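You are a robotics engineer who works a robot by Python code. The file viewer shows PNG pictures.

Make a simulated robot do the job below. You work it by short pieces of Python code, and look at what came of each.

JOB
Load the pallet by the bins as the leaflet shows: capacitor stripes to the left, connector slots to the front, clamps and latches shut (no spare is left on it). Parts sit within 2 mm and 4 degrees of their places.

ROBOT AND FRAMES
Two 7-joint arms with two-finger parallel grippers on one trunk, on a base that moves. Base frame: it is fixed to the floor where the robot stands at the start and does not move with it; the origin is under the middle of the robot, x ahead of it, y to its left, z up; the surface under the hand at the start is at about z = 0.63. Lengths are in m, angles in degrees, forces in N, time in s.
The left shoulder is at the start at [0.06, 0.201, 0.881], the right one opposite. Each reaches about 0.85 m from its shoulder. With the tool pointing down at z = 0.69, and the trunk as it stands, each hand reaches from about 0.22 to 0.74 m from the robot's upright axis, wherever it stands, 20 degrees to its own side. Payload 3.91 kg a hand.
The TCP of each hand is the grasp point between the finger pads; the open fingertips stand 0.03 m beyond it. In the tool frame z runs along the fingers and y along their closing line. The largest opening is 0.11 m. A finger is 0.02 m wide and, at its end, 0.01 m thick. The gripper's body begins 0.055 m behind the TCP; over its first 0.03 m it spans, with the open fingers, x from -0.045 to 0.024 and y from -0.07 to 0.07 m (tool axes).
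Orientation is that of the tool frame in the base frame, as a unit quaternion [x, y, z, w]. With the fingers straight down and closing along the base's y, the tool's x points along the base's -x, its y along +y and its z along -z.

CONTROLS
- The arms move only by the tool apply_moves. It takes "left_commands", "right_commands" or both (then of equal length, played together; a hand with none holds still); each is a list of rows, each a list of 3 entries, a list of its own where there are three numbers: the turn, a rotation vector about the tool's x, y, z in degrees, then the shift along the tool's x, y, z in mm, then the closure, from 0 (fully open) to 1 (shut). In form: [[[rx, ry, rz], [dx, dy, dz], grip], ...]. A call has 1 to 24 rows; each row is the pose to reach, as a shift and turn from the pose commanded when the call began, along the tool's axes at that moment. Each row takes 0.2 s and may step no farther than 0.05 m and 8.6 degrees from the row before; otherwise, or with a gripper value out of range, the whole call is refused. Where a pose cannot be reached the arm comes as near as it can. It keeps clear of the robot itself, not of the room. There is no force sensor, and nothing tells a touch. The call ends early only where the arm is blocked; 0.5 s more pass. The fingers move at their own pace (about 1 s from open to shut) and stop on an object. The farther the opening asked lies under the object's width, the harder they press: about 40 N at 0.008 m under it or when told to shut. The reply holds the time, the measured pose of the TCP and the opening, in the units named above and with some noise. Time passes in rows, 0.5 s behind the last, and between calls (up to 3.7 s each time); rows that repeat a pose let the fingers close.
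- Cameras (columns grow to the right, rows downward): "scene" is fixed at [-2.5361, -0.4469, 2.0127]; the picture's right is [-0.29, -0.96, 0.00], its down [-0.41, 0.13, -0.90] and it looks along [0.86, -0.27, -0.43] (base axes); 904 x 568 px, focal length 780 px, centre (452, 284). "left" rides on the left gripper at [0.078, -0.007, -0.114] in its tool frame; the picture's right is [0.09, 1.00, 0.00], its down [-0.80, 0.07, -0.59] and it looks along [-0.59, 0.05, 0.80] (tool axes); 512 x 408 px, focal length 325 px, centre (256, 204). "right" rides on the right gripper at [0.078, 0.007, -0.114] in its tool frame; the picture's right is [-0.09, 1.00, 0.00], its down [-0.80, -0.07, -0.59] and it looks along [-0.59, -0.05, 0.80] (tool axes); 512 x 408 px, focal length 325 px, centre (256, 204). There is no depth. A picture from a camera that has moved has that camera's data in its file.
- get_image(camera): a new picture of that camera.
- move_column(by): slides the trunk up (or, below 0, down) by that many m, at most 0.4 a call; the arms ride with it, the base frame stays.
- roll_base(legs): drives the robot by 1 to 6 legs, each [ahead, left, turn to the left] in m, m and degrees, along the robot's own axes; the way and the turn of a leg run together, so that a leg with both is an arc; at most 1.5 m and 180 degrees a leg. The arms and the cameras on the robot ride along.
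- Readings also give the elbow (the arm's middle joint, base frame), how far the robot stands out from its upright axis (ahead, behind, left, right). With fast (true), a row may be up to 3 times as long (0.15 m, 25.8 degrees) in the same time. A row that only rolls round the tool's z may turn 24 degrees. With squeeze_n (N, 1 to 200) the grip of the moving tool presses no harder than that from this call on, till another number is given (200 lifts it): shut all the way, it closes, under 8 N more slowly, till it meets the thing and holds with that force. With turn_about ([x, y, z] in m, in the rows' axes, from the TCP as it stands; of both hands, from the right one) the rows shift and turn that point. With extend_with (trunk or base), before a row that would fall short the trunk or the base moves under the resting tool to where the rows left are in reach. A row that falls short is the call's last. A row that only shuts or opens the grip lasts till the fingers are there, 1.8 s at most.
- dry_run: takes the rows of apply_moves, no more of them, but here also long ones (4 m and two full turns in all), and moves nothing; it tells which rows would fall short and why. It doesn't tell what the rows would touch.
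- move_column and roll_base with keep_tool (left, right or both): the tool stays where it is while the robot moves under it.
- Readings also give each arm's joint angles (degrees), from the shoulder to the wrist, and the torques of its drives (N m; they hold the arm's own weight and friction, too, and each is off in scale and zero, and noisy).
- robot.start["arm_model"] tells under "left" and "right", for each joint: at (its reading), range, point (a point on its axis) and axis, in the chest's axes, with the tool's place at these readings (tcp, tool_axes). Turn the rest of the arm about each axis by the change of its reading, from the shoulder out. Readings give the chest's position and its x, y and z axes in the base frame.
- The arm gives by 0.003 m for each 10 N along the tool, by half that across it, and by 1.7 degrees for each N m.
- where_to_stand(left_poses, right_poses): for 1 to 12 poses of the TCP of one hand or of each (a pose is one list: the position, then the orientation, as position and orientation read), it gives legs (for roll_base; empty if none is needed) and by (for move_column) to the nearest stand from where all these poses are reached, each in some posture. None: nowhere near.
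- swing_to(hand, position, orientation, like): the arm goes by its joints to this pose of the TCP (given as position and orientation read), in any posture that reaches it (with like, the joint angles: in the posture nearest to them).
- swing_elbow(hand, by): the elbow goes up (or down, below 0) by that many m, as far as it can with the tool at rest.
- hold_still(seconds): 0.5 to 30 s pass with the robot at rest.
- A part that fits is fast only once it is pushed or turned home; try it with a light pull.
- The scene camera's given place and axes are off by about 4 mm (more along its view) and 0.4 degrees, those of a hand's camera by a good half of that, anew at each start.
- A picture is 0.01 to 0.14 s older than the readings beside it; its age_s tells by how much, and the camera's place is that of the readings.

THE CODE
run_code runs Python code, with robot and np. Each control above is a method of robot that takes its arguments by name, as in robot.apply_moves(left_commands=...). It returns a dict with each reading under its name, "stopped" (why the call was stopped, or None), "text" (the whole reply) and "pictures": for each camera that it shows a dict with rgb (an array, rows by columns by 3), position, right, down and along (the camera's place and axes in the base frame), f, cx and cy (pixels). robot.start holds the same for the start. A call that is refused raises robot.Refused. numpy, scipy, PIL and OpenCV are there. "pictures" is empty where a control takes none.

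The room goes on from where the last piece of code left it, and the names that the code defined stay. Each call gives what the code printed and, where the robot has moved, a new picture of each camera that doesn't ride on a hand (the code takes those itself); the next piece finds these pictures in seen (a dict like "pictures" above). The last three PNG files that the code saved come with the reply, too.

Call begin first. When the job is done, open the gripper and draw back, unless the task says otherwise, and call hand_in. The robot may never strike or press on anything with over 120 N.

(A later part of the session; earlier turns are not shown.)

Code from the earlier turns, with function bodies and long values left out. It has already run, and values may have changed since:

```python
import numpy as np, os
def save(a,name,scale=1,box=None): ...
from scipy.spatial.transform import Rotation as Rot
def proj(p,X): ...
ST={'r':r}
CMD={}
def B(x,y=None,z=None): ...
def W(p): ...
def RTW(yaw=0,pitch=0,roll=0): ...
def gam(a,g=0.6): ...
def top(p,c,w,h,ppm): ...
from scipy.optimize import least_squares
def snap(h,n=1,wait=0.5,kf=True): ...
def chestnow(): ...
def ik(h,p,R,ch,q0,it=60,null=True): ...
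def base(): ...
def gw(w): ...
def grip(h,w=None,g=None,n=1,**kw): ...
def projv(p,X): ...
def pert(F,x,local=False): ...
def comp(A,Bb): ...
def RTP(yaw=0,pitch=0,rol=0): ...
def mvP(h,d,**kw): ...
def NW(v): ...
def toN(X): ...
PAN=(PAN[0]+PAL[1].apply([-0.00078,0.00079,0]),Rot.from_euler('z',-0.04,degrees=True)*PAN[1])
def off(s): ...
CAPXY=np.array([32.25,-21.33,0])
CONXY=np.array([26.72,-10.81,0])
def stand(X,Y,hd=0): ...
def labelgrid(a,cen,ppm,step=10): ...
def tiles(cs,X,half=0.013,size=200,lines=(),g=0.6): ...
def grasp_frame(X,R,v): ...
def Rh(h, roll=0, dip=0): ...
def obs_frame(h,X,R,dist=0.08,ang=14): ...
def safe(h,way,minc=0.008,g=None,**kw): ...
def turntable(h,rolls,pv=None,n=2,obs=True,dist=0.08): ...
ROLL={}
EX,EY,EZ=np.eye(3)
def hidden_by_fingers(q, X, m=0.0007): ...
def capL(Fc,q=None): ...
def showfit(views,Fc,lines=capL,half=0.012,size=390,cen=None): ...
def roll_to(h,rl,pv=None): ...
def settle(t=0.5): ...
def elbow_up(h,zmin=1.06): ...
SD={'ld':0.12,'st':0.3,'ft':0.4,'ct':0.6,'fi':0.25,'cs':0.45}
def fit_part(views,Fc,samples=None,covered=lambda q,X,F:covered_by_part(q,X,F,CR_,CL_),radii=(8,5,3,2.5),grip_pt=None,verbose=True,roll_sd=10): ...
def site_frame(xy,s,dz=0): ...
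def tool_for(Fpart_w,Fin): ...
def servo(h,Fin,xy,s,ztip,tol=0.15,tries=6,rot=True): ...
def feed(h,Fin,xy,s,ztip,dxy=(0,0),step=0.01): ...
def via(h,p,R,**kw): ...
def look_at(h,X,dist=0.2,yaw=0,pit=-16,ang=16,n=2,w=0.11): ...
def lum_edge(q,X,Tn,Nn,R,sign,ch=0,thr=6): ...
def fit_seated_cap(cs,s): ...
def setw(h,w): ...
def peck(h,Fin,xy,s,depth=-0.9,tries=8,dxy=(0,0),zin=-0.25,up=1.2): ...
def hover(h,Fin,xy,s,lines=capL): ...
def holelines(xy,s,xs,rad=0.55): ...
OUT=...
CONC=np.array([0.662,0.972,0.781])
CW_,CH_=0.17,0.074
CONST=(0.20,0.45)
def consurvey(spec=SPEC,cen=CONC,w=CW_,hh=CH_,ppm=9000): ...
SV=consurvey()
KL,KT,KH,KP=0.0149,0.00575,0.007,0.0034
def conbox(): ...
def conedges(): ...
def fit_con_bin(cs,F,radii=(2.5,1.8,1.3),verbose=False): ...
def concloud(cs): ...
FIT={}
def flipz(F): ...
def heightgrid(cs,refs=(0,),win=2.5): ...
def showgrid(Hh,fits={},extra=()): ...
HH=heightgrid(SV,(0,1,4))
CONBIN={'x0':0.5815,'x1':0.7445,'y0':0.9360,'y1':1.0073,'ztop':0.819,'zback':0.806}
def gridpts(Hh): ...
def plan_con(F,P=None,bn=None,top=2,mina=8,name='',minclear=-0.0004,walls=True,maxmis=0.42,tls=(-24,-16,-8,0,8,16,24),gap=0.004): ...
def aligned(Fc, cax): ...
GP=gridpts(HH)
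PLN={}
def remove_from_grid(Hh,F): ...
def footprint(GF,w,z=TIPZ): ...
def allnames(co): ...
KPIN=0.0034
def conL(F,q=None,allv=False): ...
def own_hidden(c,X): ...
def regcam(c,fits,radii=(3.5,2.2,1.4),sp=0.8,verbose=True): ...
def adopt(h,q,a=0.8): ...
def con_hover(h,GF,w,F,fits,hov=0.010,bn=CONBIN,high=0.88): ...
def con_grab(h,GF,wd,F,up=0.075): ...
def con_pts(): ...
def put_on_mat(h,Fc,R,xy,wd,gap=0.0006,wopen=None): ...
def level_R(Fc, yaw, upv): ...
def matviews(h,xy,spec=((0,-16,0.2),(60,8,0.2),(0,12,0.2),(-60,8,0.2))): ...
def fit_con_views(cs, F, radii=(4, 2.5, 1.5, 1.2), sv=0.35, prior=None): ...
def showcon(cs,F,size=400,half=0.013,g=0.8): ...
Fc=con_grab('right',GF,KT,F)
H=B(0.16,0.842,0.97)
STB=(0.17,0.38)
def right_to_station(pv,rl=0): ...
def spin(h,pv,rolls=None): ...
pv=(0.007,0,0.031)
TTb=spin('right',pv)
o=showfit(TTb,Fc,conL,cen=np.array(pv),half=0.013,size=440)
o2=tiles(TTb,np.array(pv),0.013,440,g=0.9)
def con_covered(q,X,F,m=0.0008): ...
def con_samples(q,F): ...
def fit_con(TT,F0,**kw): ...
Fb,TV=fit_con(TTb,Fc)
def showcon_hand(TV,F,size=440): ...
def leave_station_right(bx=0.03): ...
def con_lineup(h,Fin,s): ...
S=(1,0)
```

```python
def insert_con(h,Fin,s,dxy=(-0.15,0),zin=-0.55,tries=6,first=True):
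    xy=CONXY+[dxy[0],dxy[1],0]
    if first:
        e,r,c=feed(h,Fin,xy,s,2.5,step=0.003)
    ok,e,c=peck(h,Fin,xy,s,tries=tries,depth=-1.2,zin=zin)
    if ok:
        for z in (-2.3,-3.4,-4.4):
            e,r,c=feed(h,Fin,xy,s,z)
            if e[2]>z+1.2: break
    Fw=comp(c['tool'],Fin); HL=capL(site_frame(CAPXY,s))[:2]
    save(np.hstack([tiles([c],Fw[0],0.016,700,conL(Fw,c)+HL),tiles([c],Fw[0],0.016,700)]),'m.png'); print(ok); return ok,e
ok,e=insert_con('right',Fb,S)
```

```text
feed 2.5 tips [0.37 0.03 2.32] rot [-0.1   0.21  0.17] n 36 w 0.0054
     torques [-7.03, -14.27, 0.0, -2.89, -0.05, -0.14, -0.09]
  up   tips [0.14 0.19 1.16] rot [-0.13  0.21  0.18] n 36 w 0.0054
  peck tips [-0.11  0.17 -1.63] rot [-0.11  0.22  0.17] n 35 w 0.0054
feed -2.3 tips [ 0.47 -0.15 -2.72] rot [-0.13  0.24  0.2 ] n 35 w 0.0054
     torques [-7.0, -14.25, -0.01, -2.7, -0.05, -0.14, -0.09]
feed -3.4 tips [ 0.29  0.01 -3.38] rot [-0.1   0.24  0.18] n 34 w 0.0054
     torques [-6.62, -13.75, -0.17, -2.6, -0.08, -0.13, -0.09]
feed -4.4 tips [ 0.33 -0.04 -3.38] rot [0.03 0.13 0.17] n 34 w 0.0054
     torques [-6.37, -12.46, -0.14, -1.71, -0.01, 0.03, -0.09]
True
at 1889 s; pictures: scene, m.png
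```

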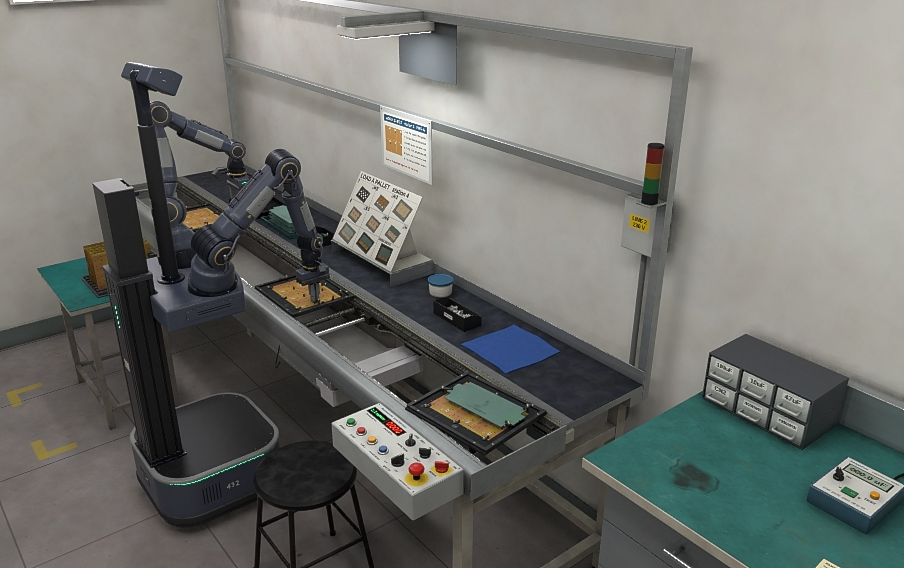

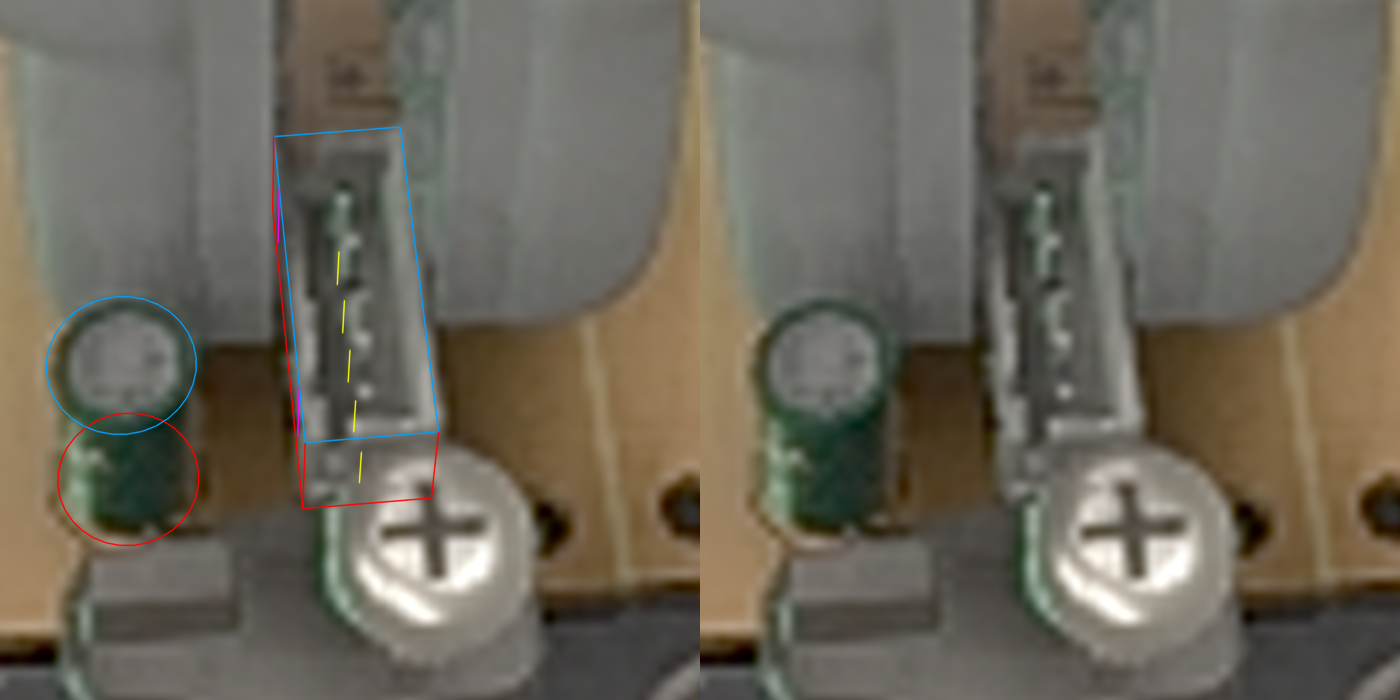

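```python
def release_con(h):
    grip(h,0.0098); settle(); w=ST['r'][h+'_width']
    if w<0.0085: settle(1.0); print(ST['r'][h+'_width'])
    mvP(h,(-0.7,0,3),step=0.002); mvP(h,(0,0,12),step=0.003); mvP(h,(0,0,50),step=0.02); setw(h,0.11)
def fit_seated_con(cs,s):
    F=site_frame(CONXY,s); F0=F; b=0
    for R_ in (2.0,1.4,1.2):
        obs=[]
        for i,q in enumerate(cs):
            v=F[1].inv().apply(q['position']-F[0])
            for p,r,n1,n2 in conedges():
                c1,c2=[(v-p)@m/np.linalg.norm(v-p) for m in (n1,n2)]
                if max(c1,c2)<0.3 or min(c1,c2)>0.03: continue
                t=(r-p)/np.linalg.norm(r-p); nn=(n2 if c1>c2 else n1)
                for s_ in np.arange(0.001,np.linalg.norm(r-p)-0.0008,0.0008):
                    e=lum_edge(q,F[0]+F[1].apply(p+t*s_),F[1].apply(t),F[1].apply(nn),R_,-1,2,9)
                    if e: obs.append((i,p+t*s_,*e))
        I=np.array([o[0] for o in obs]);L=np.array([o[1] for o in obs]);UV=np.array([o[2] for o in obs]);N=np.array([o[3] for o in obs])
        def f_(x):
            G=pert(F,x[:6],True);P=G[0]+G[1].apply(L);r=np.zeros(len(I))
            for i,q in enumerate(cs): m=I==i; r[m]=((UV[m]-projv(q,P[m]))*N[m]).sum(1)
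            return np.r_[(r-x[6])/0.25,x[:3]/3,x[3:6]/5,x[6]/0.3]
        sol=least_squares(f_,np.zeros(7),loss='soft_l1'); F=pert(F,sol.x[:6],True)
    print('con',s,'offset',(toN(F[0])-toN(F0[0])).round(2),'rot',(PAN[1].inv()*F[1]).as_rotvec(degrees=True).round(1),'n',len(I),'res',(np.median(np.abs(sol.fun[:len(I)]))*0.25).round(2)); return F
def inspect_con(s,h='right',specs=((45,15),(0,-14),(-45,18)),size=520):
    cs=[look_at(h,NW(CONXY+off(s)+[0,-3,4]),0.19,yaw,pit,17,3) for yaw,pit in specs]; F=site_frame(CONXY,s); X=NW(CONXY+off(s)+[1,-4,4])
    save(np.vstack([np.hstack([tiles([q],X,0.015,size,conL(F,q)+capL(site_frame(CAPXY,s))[:2],g=0.8) for q in cs]),tiles(cs,X,0.015,size,g=0.8)]),'m2.png'); fit_seated_con(cs,s); return cs
release_con('right'); cs=inspect_con(S); DONE_CON=[S]; fit_seated_cap(cs[1:],S)
```

```text
right width 0.0103 None
right width 0.1094 None
con (1, 0) offset [0.18 0.17 0.35] rot [-2.4 -0.2  0.2] n 123 res 0.11
cap (1, 0) offset [ 0.4  -0.09  0.2 ] rot [  0.   -2.8 -70. ] n [25  0 40] res 0.59
at 1904 s; pictures: scene, m2.png
```

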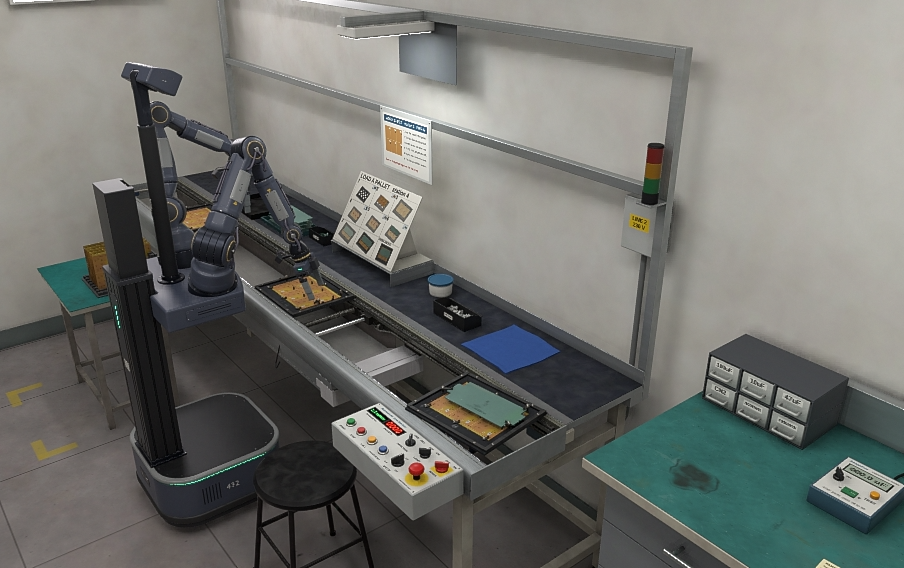

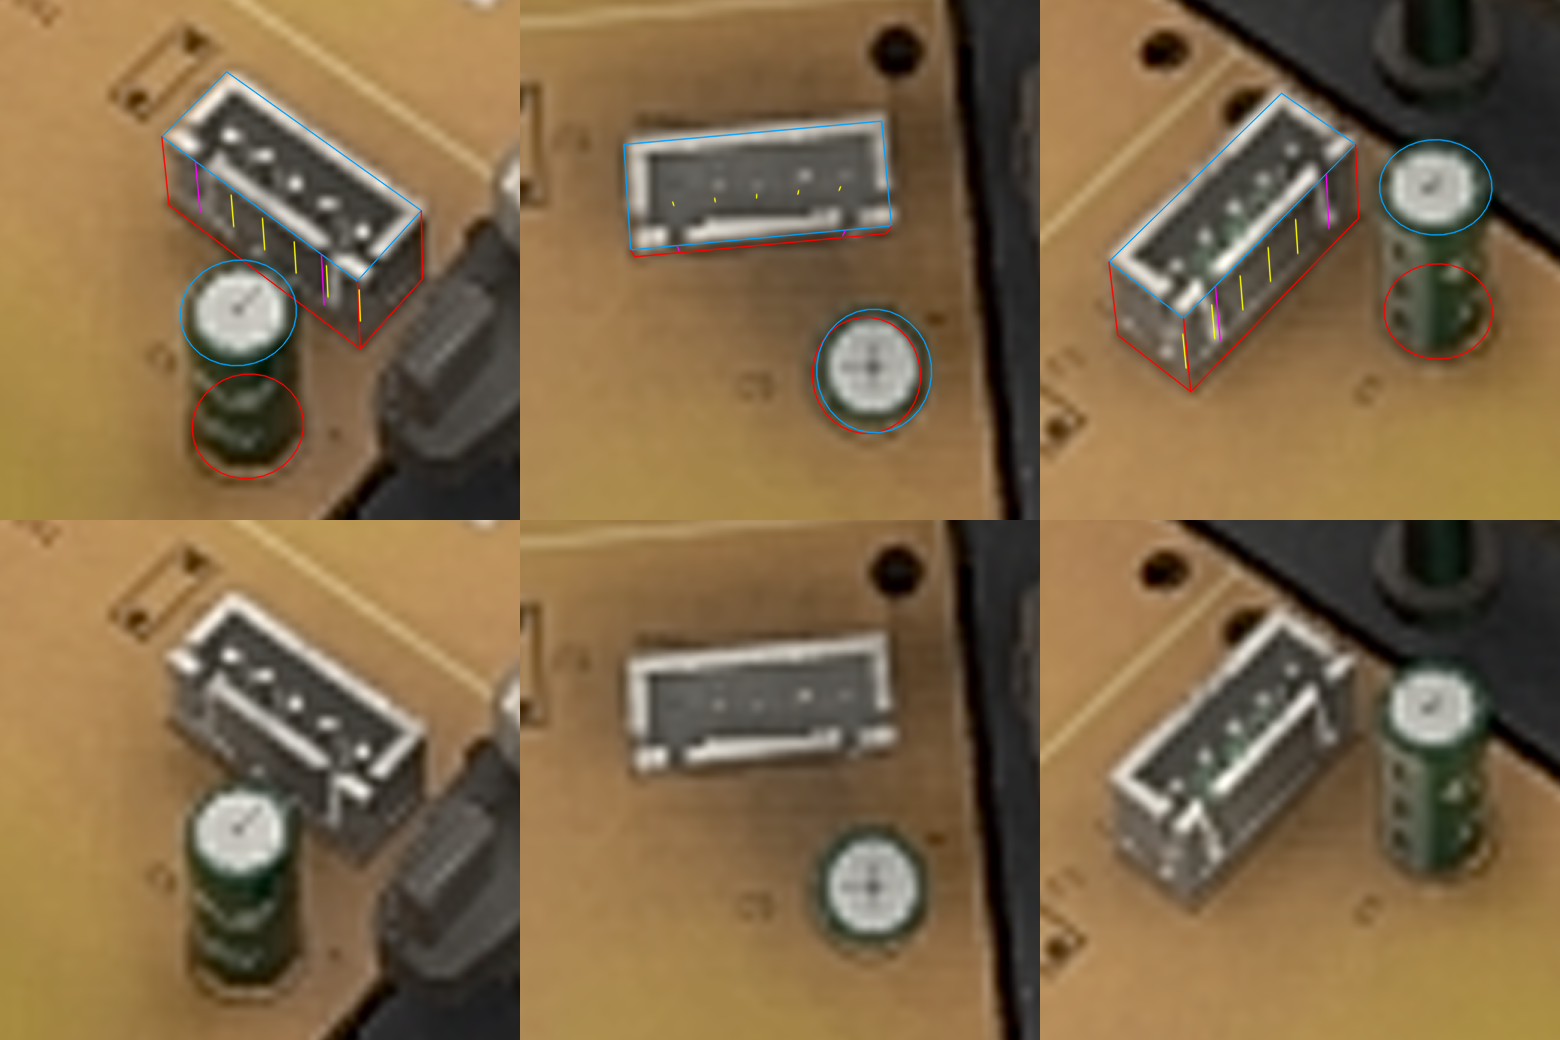

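```python
def to_conbin():
    b=base(); via('right',CMD['right'][0]+[0,0,0.08],CMD['right'][1]); via('right',B(b[0]+0.33,b[1]+0.36,1.0),RTW(0,0),g=0); elbow_up('right',1.2)
    stand(*CONST); via('right',B(0.60,0.90,0.98),RTW(0,0),g=0); snap('right'); via('right',B(0.66,0.96,0.92),RTW(0,0)); snap('right')
def refit_all(cs):
    # common shift first, then each on its own
    sh=[]
    for k in list(FIT)[:40:3]:
        F,st=fit_con_bin(cs,FIT[k],radii=(4,2.5,1.5)); sh.append(F[0]+F[1].apply([0,0,KH/2])-FIT[k][0]-FIT[k][1].apply([0,0,KH/2]))
    sh=np.median(sh,0); print('common shift',(W(sh)*1e3).round(2)); sw=W(sh)
    for k in ('x0','x1'): CONBIN[k]+=sw[0]
    for k in ('y0','y1'): CONBIN[k]+=sw[1]
    for k in list(FIT):
        F0=(FIT[k][0]+sh,FIT[k][1]); F,st=fit_con_bin(cs,F0); d=np.linalg.norm(F[0]-F0[0])*1e3; FIT[k]=F
        if d>0.7 or st[1]>0.17: print(' ',k,'moved %.1f'%d,st)
def resurvey():
    global SV,HH,GP
    SV=consurvey(); refit_all(SV); HH=heightgrid(SV,(0,1,4)); GP=gridpts(HH)
    col=top(SV[0],CONC,CW_,CH_,9000); a=labelgrid(gam(col,0.6)*1.1,CONC,9000); g=showgrid(HH,FIT); 
    save(np.vstack([np.pad(a,((0,0),(0,g.shape[1]-a.shape[1]),(0,0))),g]),'m.png')
del FIT['t1'],FIT['f3']
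to_conbin(); resurvey()
for k,F in FIT.items(): PLN[k]=plan_con(F,name=k,minclear=-0.0012,top=1)
```

```text
base [ 0.1976  0.4542 -0.4   ] None
tracks 251 res 0.5526534108875722 -> 0.23259810790281676 [[0.7, -0.8, 0.2], [0.0, 0.3, 0.0], [-0.4, 0.3, -0.2], [0.0, -0.4, -0.0], [0.0, 0.0, 0.1], [-0.0, -0.1, -0.1]]
common shift [-0.06  0.18  0.27]
  c5 moved 1.7 (215, 0.11, -0.16)
 any  c1 score 3.6 close x yaw 67 tilt 8 bx -6 depth 2.0 area 12 clear -0.8 wall 8.4 mis 4
 any  c2 score 2.4 close x yaw -41 tilt 8 bx 8 depth 2.5 area 9 clear -0.8 wall 2.3 mis 1
 any  c3 score 0.9 close x yaw 73 tilt 24 bx -8 depth 3.5 area 10 clear -0.9 wall 5.2 mis 13
 any  c5 score 0.2 close x yaw -34 tilt 8 bx -7 depth 3.0 area 8 clear -0.9 wall 10.7 mis 19
 any  t2 score 5.2 close x yaw 37 tilt -16 bx -1 depth 4.5 area 20 clear -1.2 wall 3.3 mis 0
at 1927 s; pictures: scene, m.png
```

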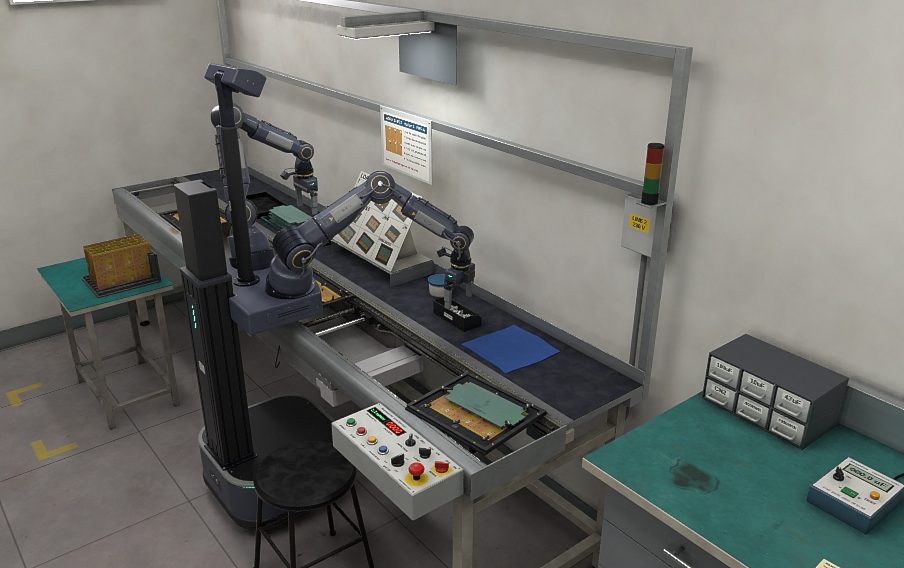

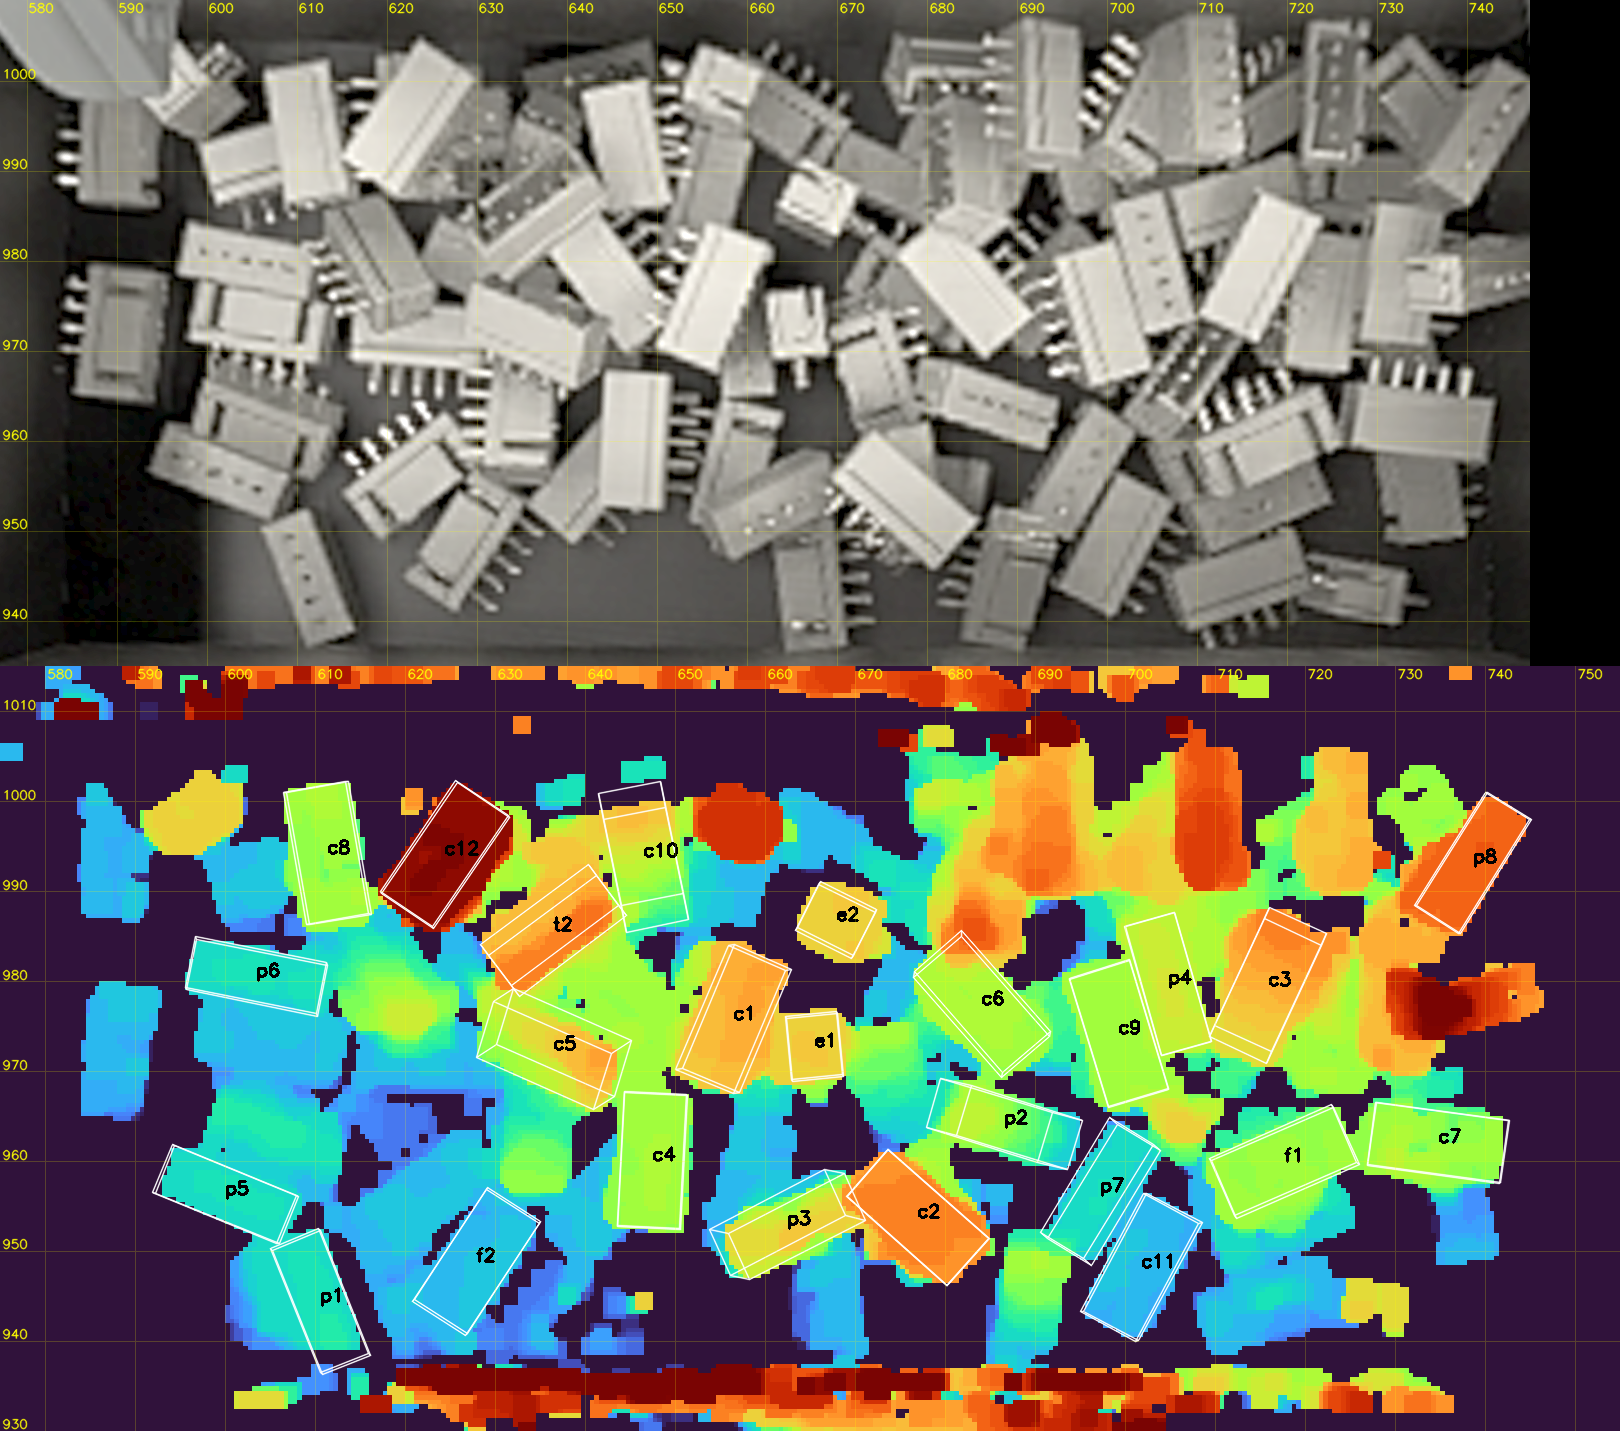

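```python
def listplans(k,n=8,**kw):
    PLN[k]=plan_con(FIT[k],name=k,**kw); seen_=set(); 
    for i,r in enumerate(PLN[k][0]):
        key=(round(r[2]),r[3],round(r[12]))
        if key in seen_: continue
        seen_.add(key); print(i,'score %.1f close %s yaw %.0f tilt %d bx %.0f depth %.1f area %.0f clear %.1f wall %.1f'%tuple(r[:9]),'w %.1f mis %.0f'%(r[10]*1e3,r[12]),W(r[9][1].apply(EZ)).round(2))
        if len(seen_)>=n: break
listplans('t2',minclear=-0.001,gap=0.003)
r=PLN['t2'][0][0]; save(showgrid(HH,FIT,footprint(r[9],r[10]))[:,200:1000],'m2.png'); save(showcon(SV[:5],FIT['t2'],size=340,g=0.9),'m.png')
```

```text
any  t2 score 5.7 close x yaw 27 tilt 16 bx -7 depth 4.0 area 19 clear -0.4 wall 2.9 mis 10
0 score 5.7 close x yaw 27 tilt 16 bx -7 depth 4.0 area 19 clear -0.4 wall 2.9 w 18.9 mis 10 [ 0.12 -0.25 -0.96]
1 score 5.6 close x yaw 37 tilt -8 bx -2 depth 2.5 area 9 clear 0.0 wall 4.2 w 17.9 mis 0 [-0.08  0.11 -0.99]
4 score 5.3 close x yaw 37 tilt 8 bx -8 depth 3.0 area 10 clear -0.2 wall 5.6 w 17.9 mis 0 [ 0.08 -0.11 -0.99]
5 score 5.2 close x yaw 37 tilt 16 bx -9 depth 3.5 area 10 clear -0.1 wall 3.3 w 17.9 mis 0 [ 0.17 -0.22 -0.96]
11 score 5.1 close x yaw 37 tilt -16 bx -0 depth 4.0 area 17 clear -0.9 wall 2.9 w 17.9 mis 0 [-0.17  0.22 -0.96]
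25 score 4.5 close x yaw 37 tilt 0 bx -4 depth 2.0 area 8 clear -0.3 wall 5.0 w 17.9 mis 0 [ 0.  0. -1.]
42 score 4.1 close x yaw 27 tilt 8 bx -5 depth 3.0 area 15 clear -0.6 wall 5.1 w 18.9 mis 10 [ 0.06 -0.12 -0.99]
59 score 3.7 close x yaw 37 tilt -24 bx 2 depth 4.0 area 16 clear -0.9 wall 2.0 w 17.9 mis 0 [-0.24  0.33 -0.91]
at 1927 s; pictures: m2.png, m.png
```

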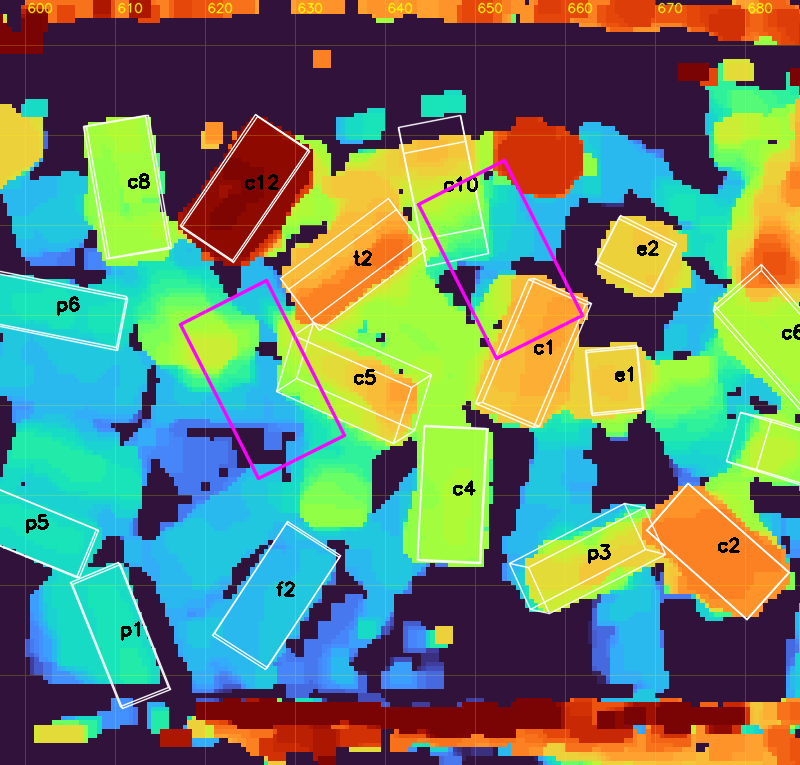

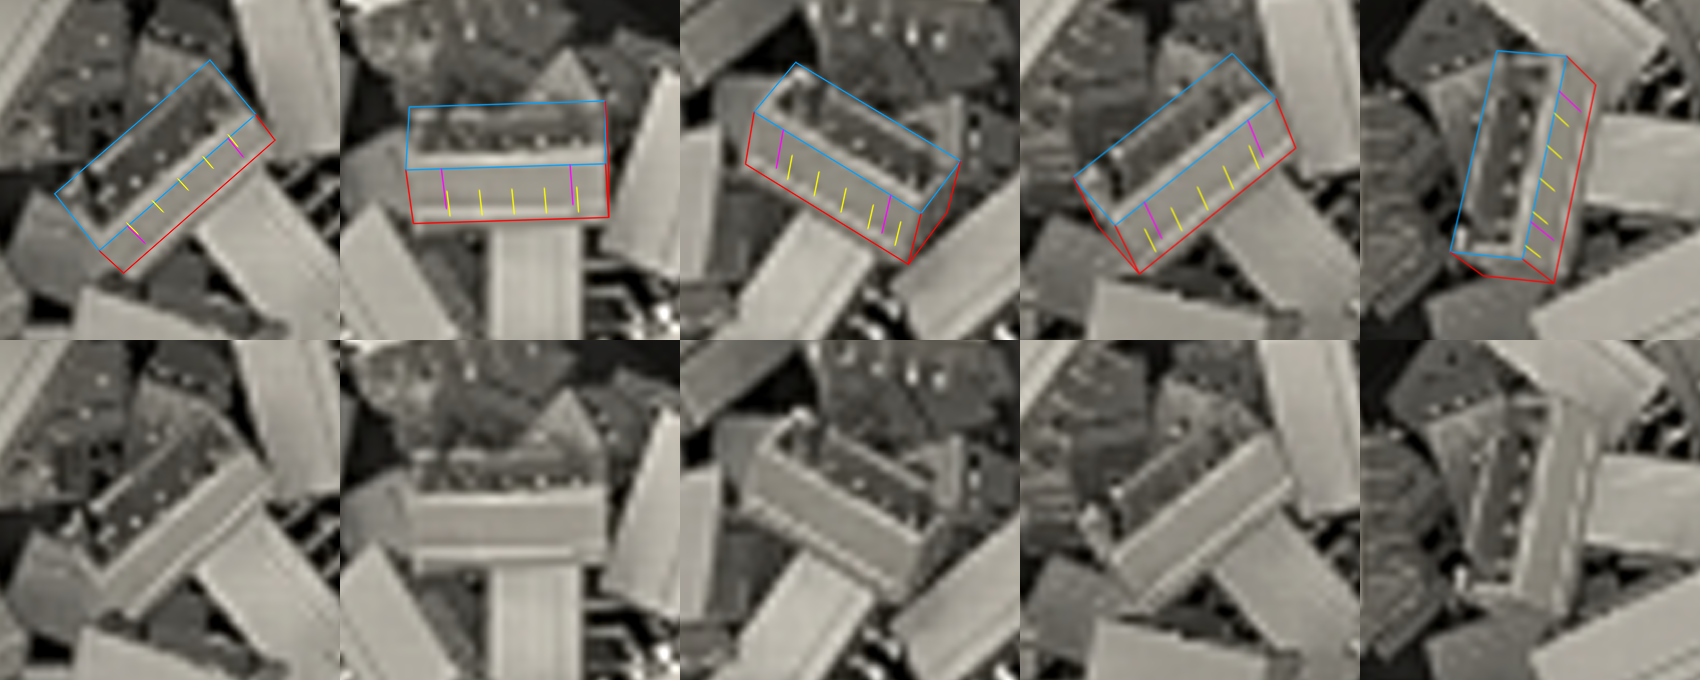

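```python
F=FIT['t2']; c_=F[0]+F[1].apply([0,0,KH/2]); R=F[1]*Rot.from_euler('x',-13,degrees=True); F1=flipz((c_-R.apply([0,0,KH/2]),R))
F1,st=fit_con_bin(SV,F1,radii=(1.8,1.4,1.2)); print(st,F1[1].inv().apply([0,0,1]).round(2)); FIT['t2']=F1
listplans('t2',minclear=-0.001,gap=0.003); save(showcon(SV[:5],FIT['t2'],size=340,g=0.9),'m.png')
ch=chestnow()
for bx,by in ((0.03,0.26),(-0.1,0.26),(0.15,0.26)):
    ch2=(ch[0]+B(bx-base()[0],by-base()[1],0),ch[1])
    for q0 in ([0,50,0,100,0,30,150],[0,50,0,100,0,30,-150]):
        q,e,mg,el=ik('right',NW(CONXY+[0,7,32]),RTP(180,0),ch2,q0,40); print(bx,q.round(),round(e,4),round(mg))
```

```text
(233, 0.12, -0.19) [0.   0.21 0.98]
 any  t2 score 5.4 close x yaw 37 tilt -8 bx -2 depth 2.5 area 9 clear -0.1 wall 4.2 mis 0
0 score 5.4 close x yaw 37 tilt -8 bx -2 depth 2.5 area 9 clear -0.1 wall 4.2 w 17.9 mis 0 [-0.08  0.11 -0.99]
2 score 5.3 close x yaw 27 tilt 16 bx -7 depth 4.0 area 18 clear -0.4 wall 2.9 w 18.9 mis 10 [ 0.12 -0.25 -0.96]
3 score 5.0 close x yaw 37 tilt 8 bx -7 depth 2.0 area 8 clear -0.1 wall 5.1 w 17.9 mis 0 [ 0.08 -0.11 -0.99]
8 score 4.9 close x yaw 37 tilt 16 bx -9 depth 3.5 area 8 clear -0.1 wall 3.4 w 17.9 mis 0 [ 0.17 -0.22 -0.96]
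11 score 4.7 close x yaw 37 tilt -16 bx -0 depth 4.0 area 17 clear -1.0 wall 2.9 w 17.9 mis 0 [-0.17  0.22 -0.96]
17 score 4.4 close x yaw 37 tilt 0 bx -4 depth 2.0 area 8 clear -0.3 wall 5.0 w 17.9 mis 0 [ 0.  0. -1.]
31 score 4.1 close x yaw 27 tilt 8 bx -5 depth 3.0 area 15 clear -0.6 wall 5.1 w 18.9 mis 10 [ 0.06 -0.12 -0.99]
59 score 3.5 close x yaw 37 tilt -24 bx 2 depth 3.5 area 13 clear -0.7 wall 2.1 w 17.9 mis 0 [-0.24  0.33 -0.91]
0.03 [-51.  73. -56. 113.  66.  38. 138.] 0.0 34
0.03 [   5.   53.   15.  113.  -64.   36. -116.] 0.0 39
-0.1 [-30.  63. -57. 113.  61.  33. 120.] 0.0 39
-0.1 [  32.   47.   25.  113.  -70.   40. -134.] 0.0 38
0.15 [-66.  82. -56. 104.  66.  46. 160.] 0.0 12
0.15 [ -14.   61.   14.  104.  -56.   38. -108.] 0.0 48
at 1927 s; pictures: m.png
```

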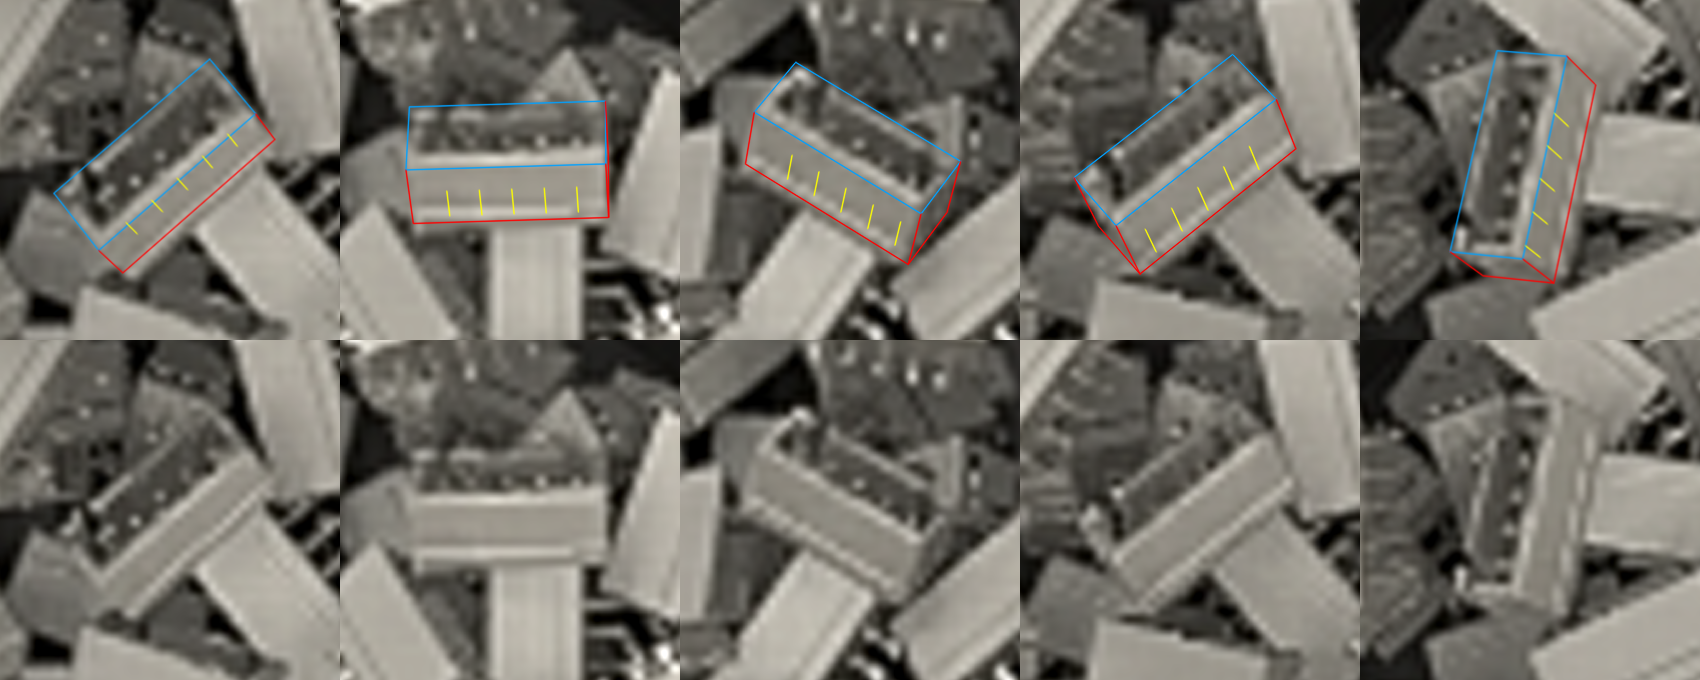

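```python
K='t2'; r=PLN[K][0][2]; GF,w=r[9],r[10]; print(r[:9])
con_hover('right',GF,w,FIT[K],list(FIT.values()))
```

```text
[np.float64(5.29626813834028), 'x', np.float64(26.83390353365007), 16, np.float64(-7.000000000000006), np.float64(4.0), np.float64(17.5), np.float64(-0.3766280713230381), np.float64(2.8856442981967283)]
reach True 50 [  7.  64. -33.  59.  -1.  65. -48.] wall 2.9
right width 0.019 None
regcam n 693 res 0.14 shift [ 0.52 -0.34  0.29]
regcam n 638 res 0.14 shift [-0.19  0.11  0.12]
at 1939 s; pictures: scene, m.png
```

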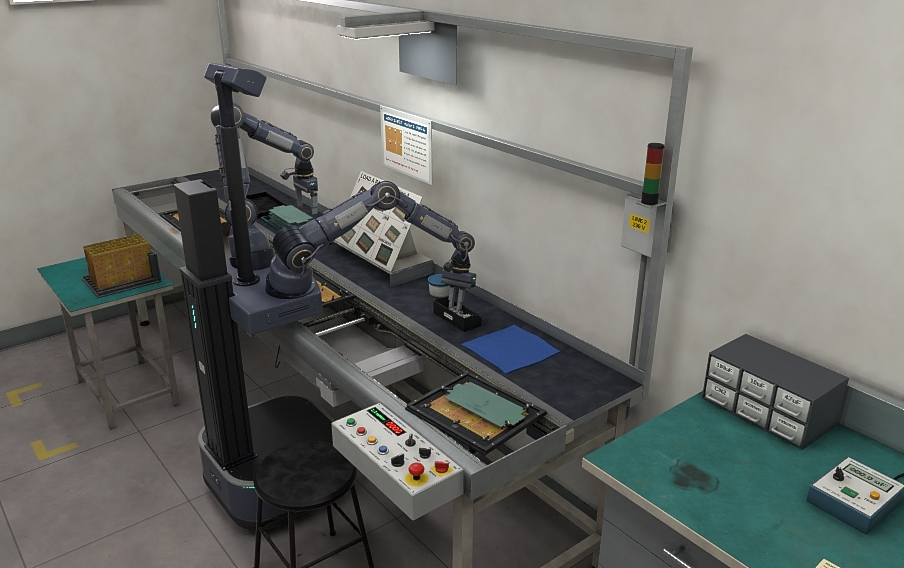

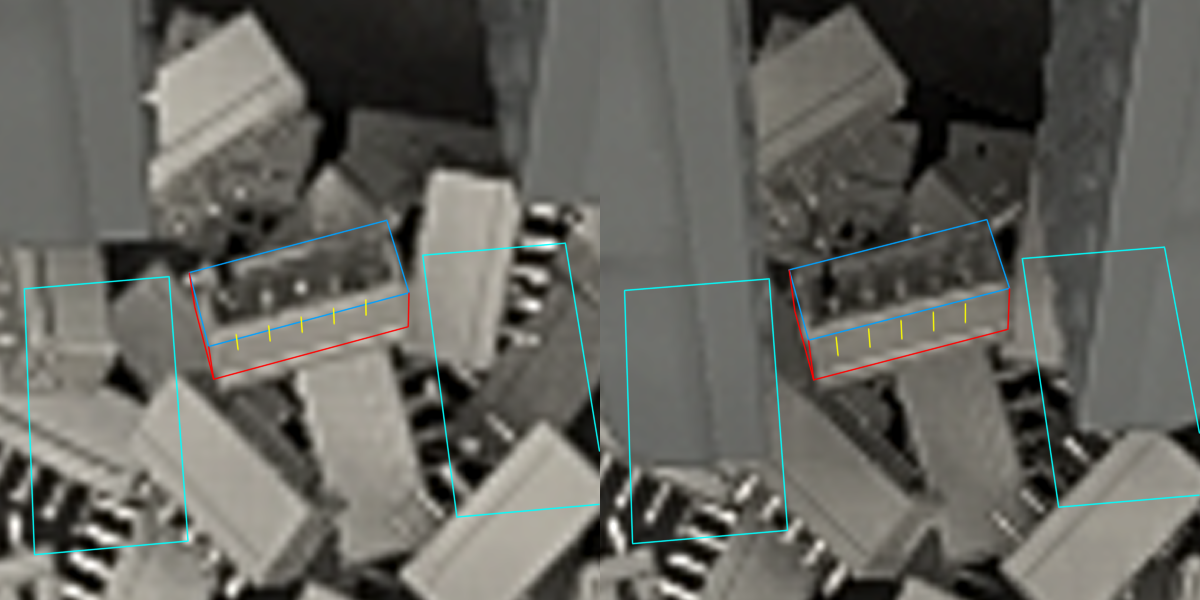

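```python
Fc=con_grab('right',GF,KL,FIT[K]); print(Fc[0],Fc[1].as_matrix().round(2))
```

```text
at depth err [ 0.3  0.1  0.7  0.2  0.1 -0. ] [-9.28, -20.55, -2.4, -6.69, -0.27, 0.17, -0.09]
right width 0.0143 None
lifted width 0.0143
[-0.0072 -0.0001  0.0325] [[ 0.17  0.98  0.07]
 [ 0.98 -0.17  0.03]
 [ 0.04  0.06 -1.  ]]
at 1949 s; pictures: scene, m.png
```

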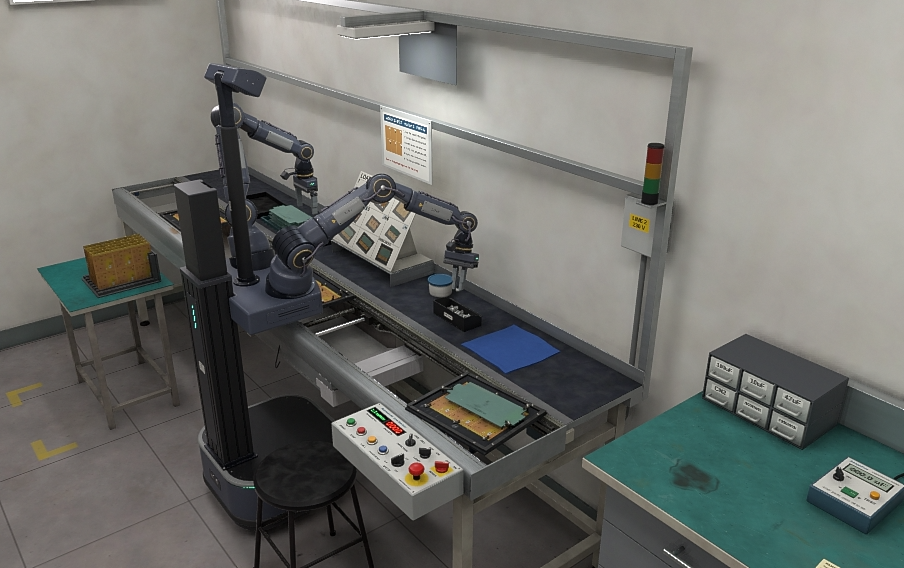

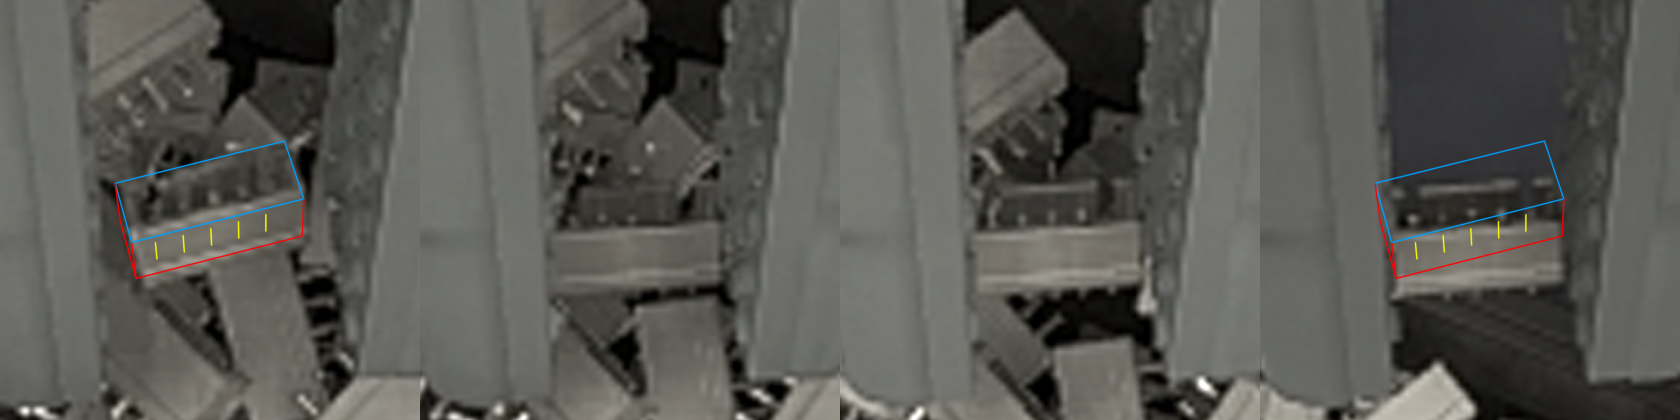

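```python
del FIT['t2']
Fc=aligned(Fc,'x'); pv=(-0.004,0,0.031); right_to_station(pv); TTb=spin('right',pv)
c_=Fc[0]+Fc[1].apply([0,0,KH/2])+[0.0015,0,0]; R=Rot.from_euler('y',18,degrees=True)*Fc[1]; F0=(c_-R.apply([0,0,KH/2]),R); print(R.apply(EZ))
save(showcon_hand(TTb,F0),'m.png')
```

```text
base [ 0.174   0.3782 -0.3   ] None
[-0.2464  0.     -0.9692]
at 1982 s; pictures: scene, m.png
```

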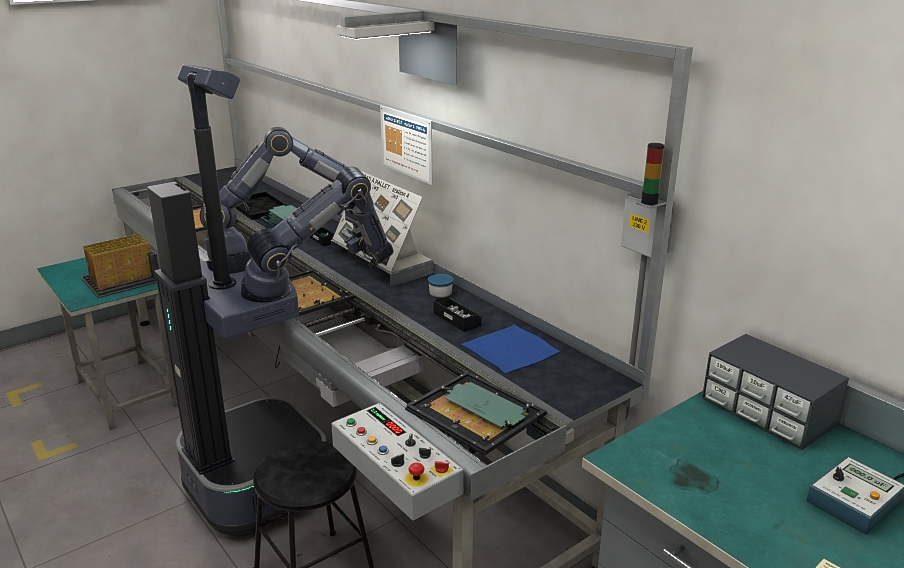

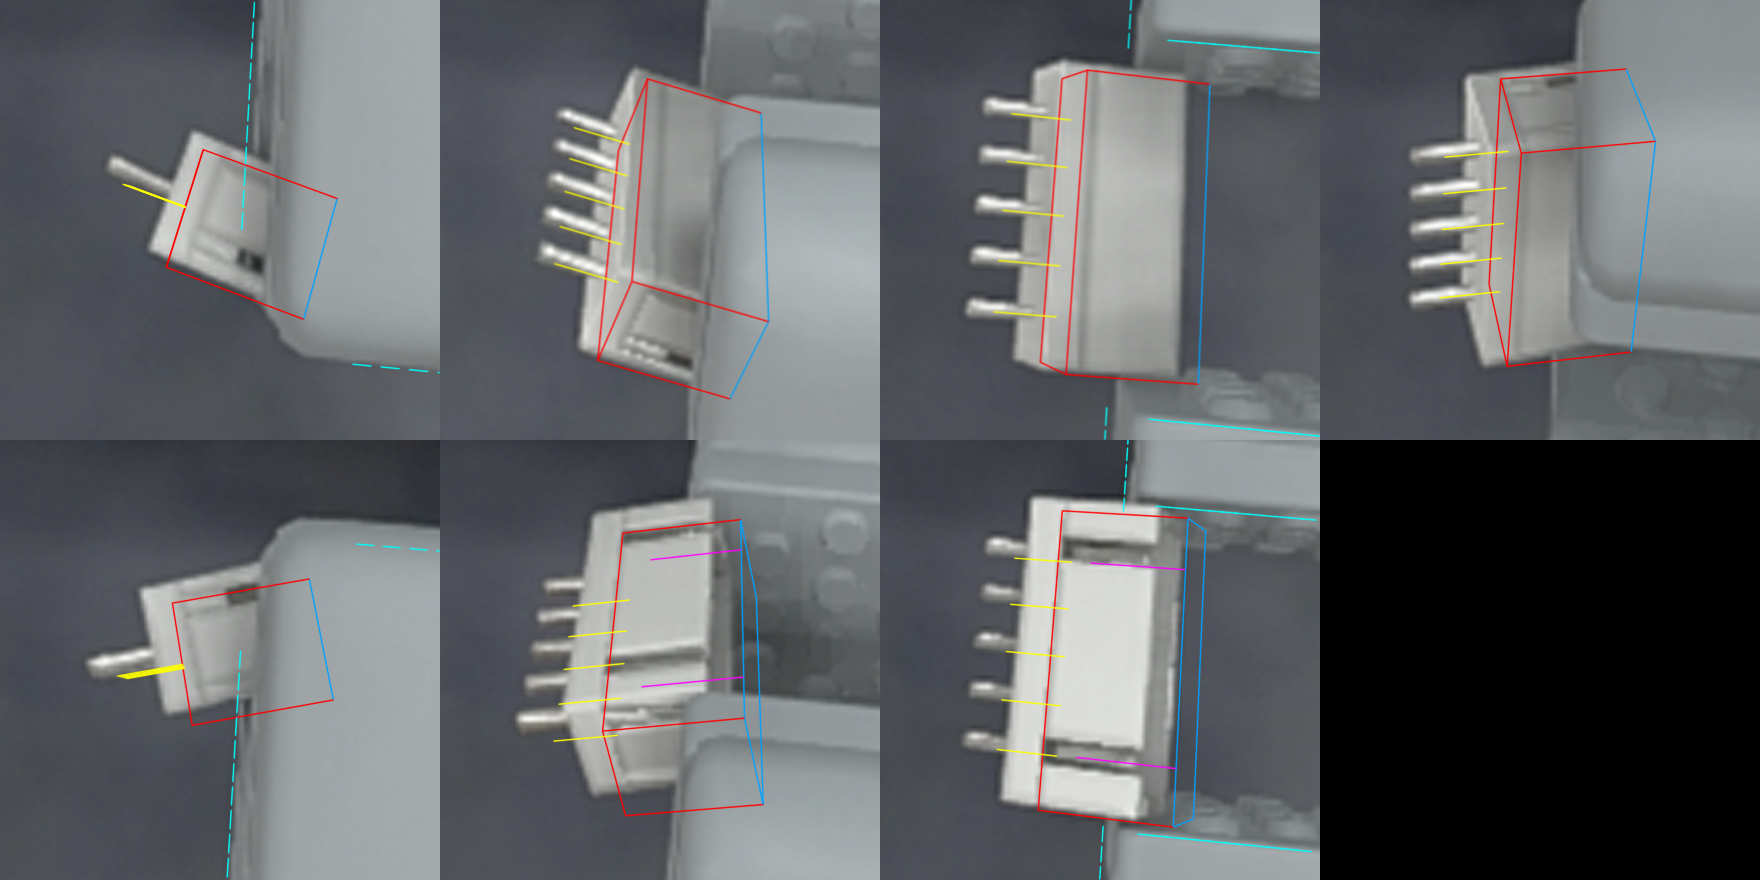

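```python
F0=(F0[0]+[0.0,0,0.0003],Rot.from_euler('y',3,degrees=True)*F0[1])
Fb,TV=fit_con(TTb,F0,radii=(9,6,3,2.5)); save(showcon_hand(TV,Fb),'m.png')
def finger_in_part(Fin,w):
    P=np.array([(x,s*y,z) for x,z in OUT for s in(1,-1) for y in(w/2,w/2+0.009)]); return Fin[1].inv().apply(P-Fin[0])*1e3
L=finger_in_part(Fb,0.0145); print(L.min(0).round(1),L.max(0).round(1))
Ft=tool_for(site_frame(CONXY,(0,0),0),Fb); print(W(Ft[1].apply(EZ)).round(2),W(Ft[1].apply(EX)).round(2))
ch=chestnow()
for s in ((0,0),(-1,0)):
  Ft=tool_for(site_frame(CONXY,s,0),Fb)
  for bx,by in ((0.03,0.26),(-0.1,0.26),(-0.05,0.32),(0.1,0.32)):
    ch2=(ch[0]+B(bx-base()[0],by-base()[1],0),ch[1])
    for q0 in ([0,50,0,100,0,30,-150],):
        q,e,mg,el=ik('right',Ft[0],Ft[1],ch2,q0,40); print(s,bx,by,q.round(),round(e,4),round(mg),el.round(2))
```

```text
{'fs': (18, 0.08), 'ld': (108, 0.24), 'ft': (25, 0.4), 'fi': (48, 0.19), 'cs': (193, 0.15)} bias [ 2.17  0.41  0.   -1.04] shift [[1.2, -0.46], [1.13, -0.37], [0.59, -0.27], [0.41, -0.2], [0.22, -0.61], [0.28, -1.14], [0.35, -0.33]]
origin [-4.4  -0.05 34.28] axis [-0.2872  0.0104 -0.9578] x [-0.     1.     0.011] lead tips [-3.4  -0.08 37.63]
[-16.4  -3.4   0.8] [16.2 19.4 20.2]
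[ 0.01 -0.29 -0.96] [-0.01  0.96 -0.29]
(0, 0) 0.03 0.26 [  16.   62.   30.   99.  -54.   61. -131.] 0.0 41 [0.37 0.61 1.19]
(0, 0) -0.1 0.26 [  35.   56.   34.   99.  -59.   65. -145.] 0.0 27 [0.32 0.55 1.18]
(0, 0) -0.05 0.32 [  29.   53.   30.  113.  -60.   56. -133.] 0.0 39 [0.35 0.62 1.21]
(0, 0) 0.1 0.32 [   4.   62.   26.  107.  -52.   52. -117.] 0.0 45 [0.38 0.68 1.21]
(-1, 0) 0.03 0.26 [   4.   66.   28.   94.  -49.   60. -125.] 0.0 47 [0.3  0.63 1.18]
(-1, 0) -0.1 0.26 [  24.   59.   32.  100.  -56.   62. -136.] 0.0 36 [0.27 0.59 1.19]
(-1, 0) -0.05 0.32 [  16.   57.   28.  112.  -56.   53. -123.] 0.0 40 [0.29 0.65 1.21]
(-1, 0) 0.1 0.32 [  -8.   68.   26.   99.  -46.   53. -114.] 0.0 50 [0.31 0.69 1.2 ]
at 1982 s; pictures: m.png
```

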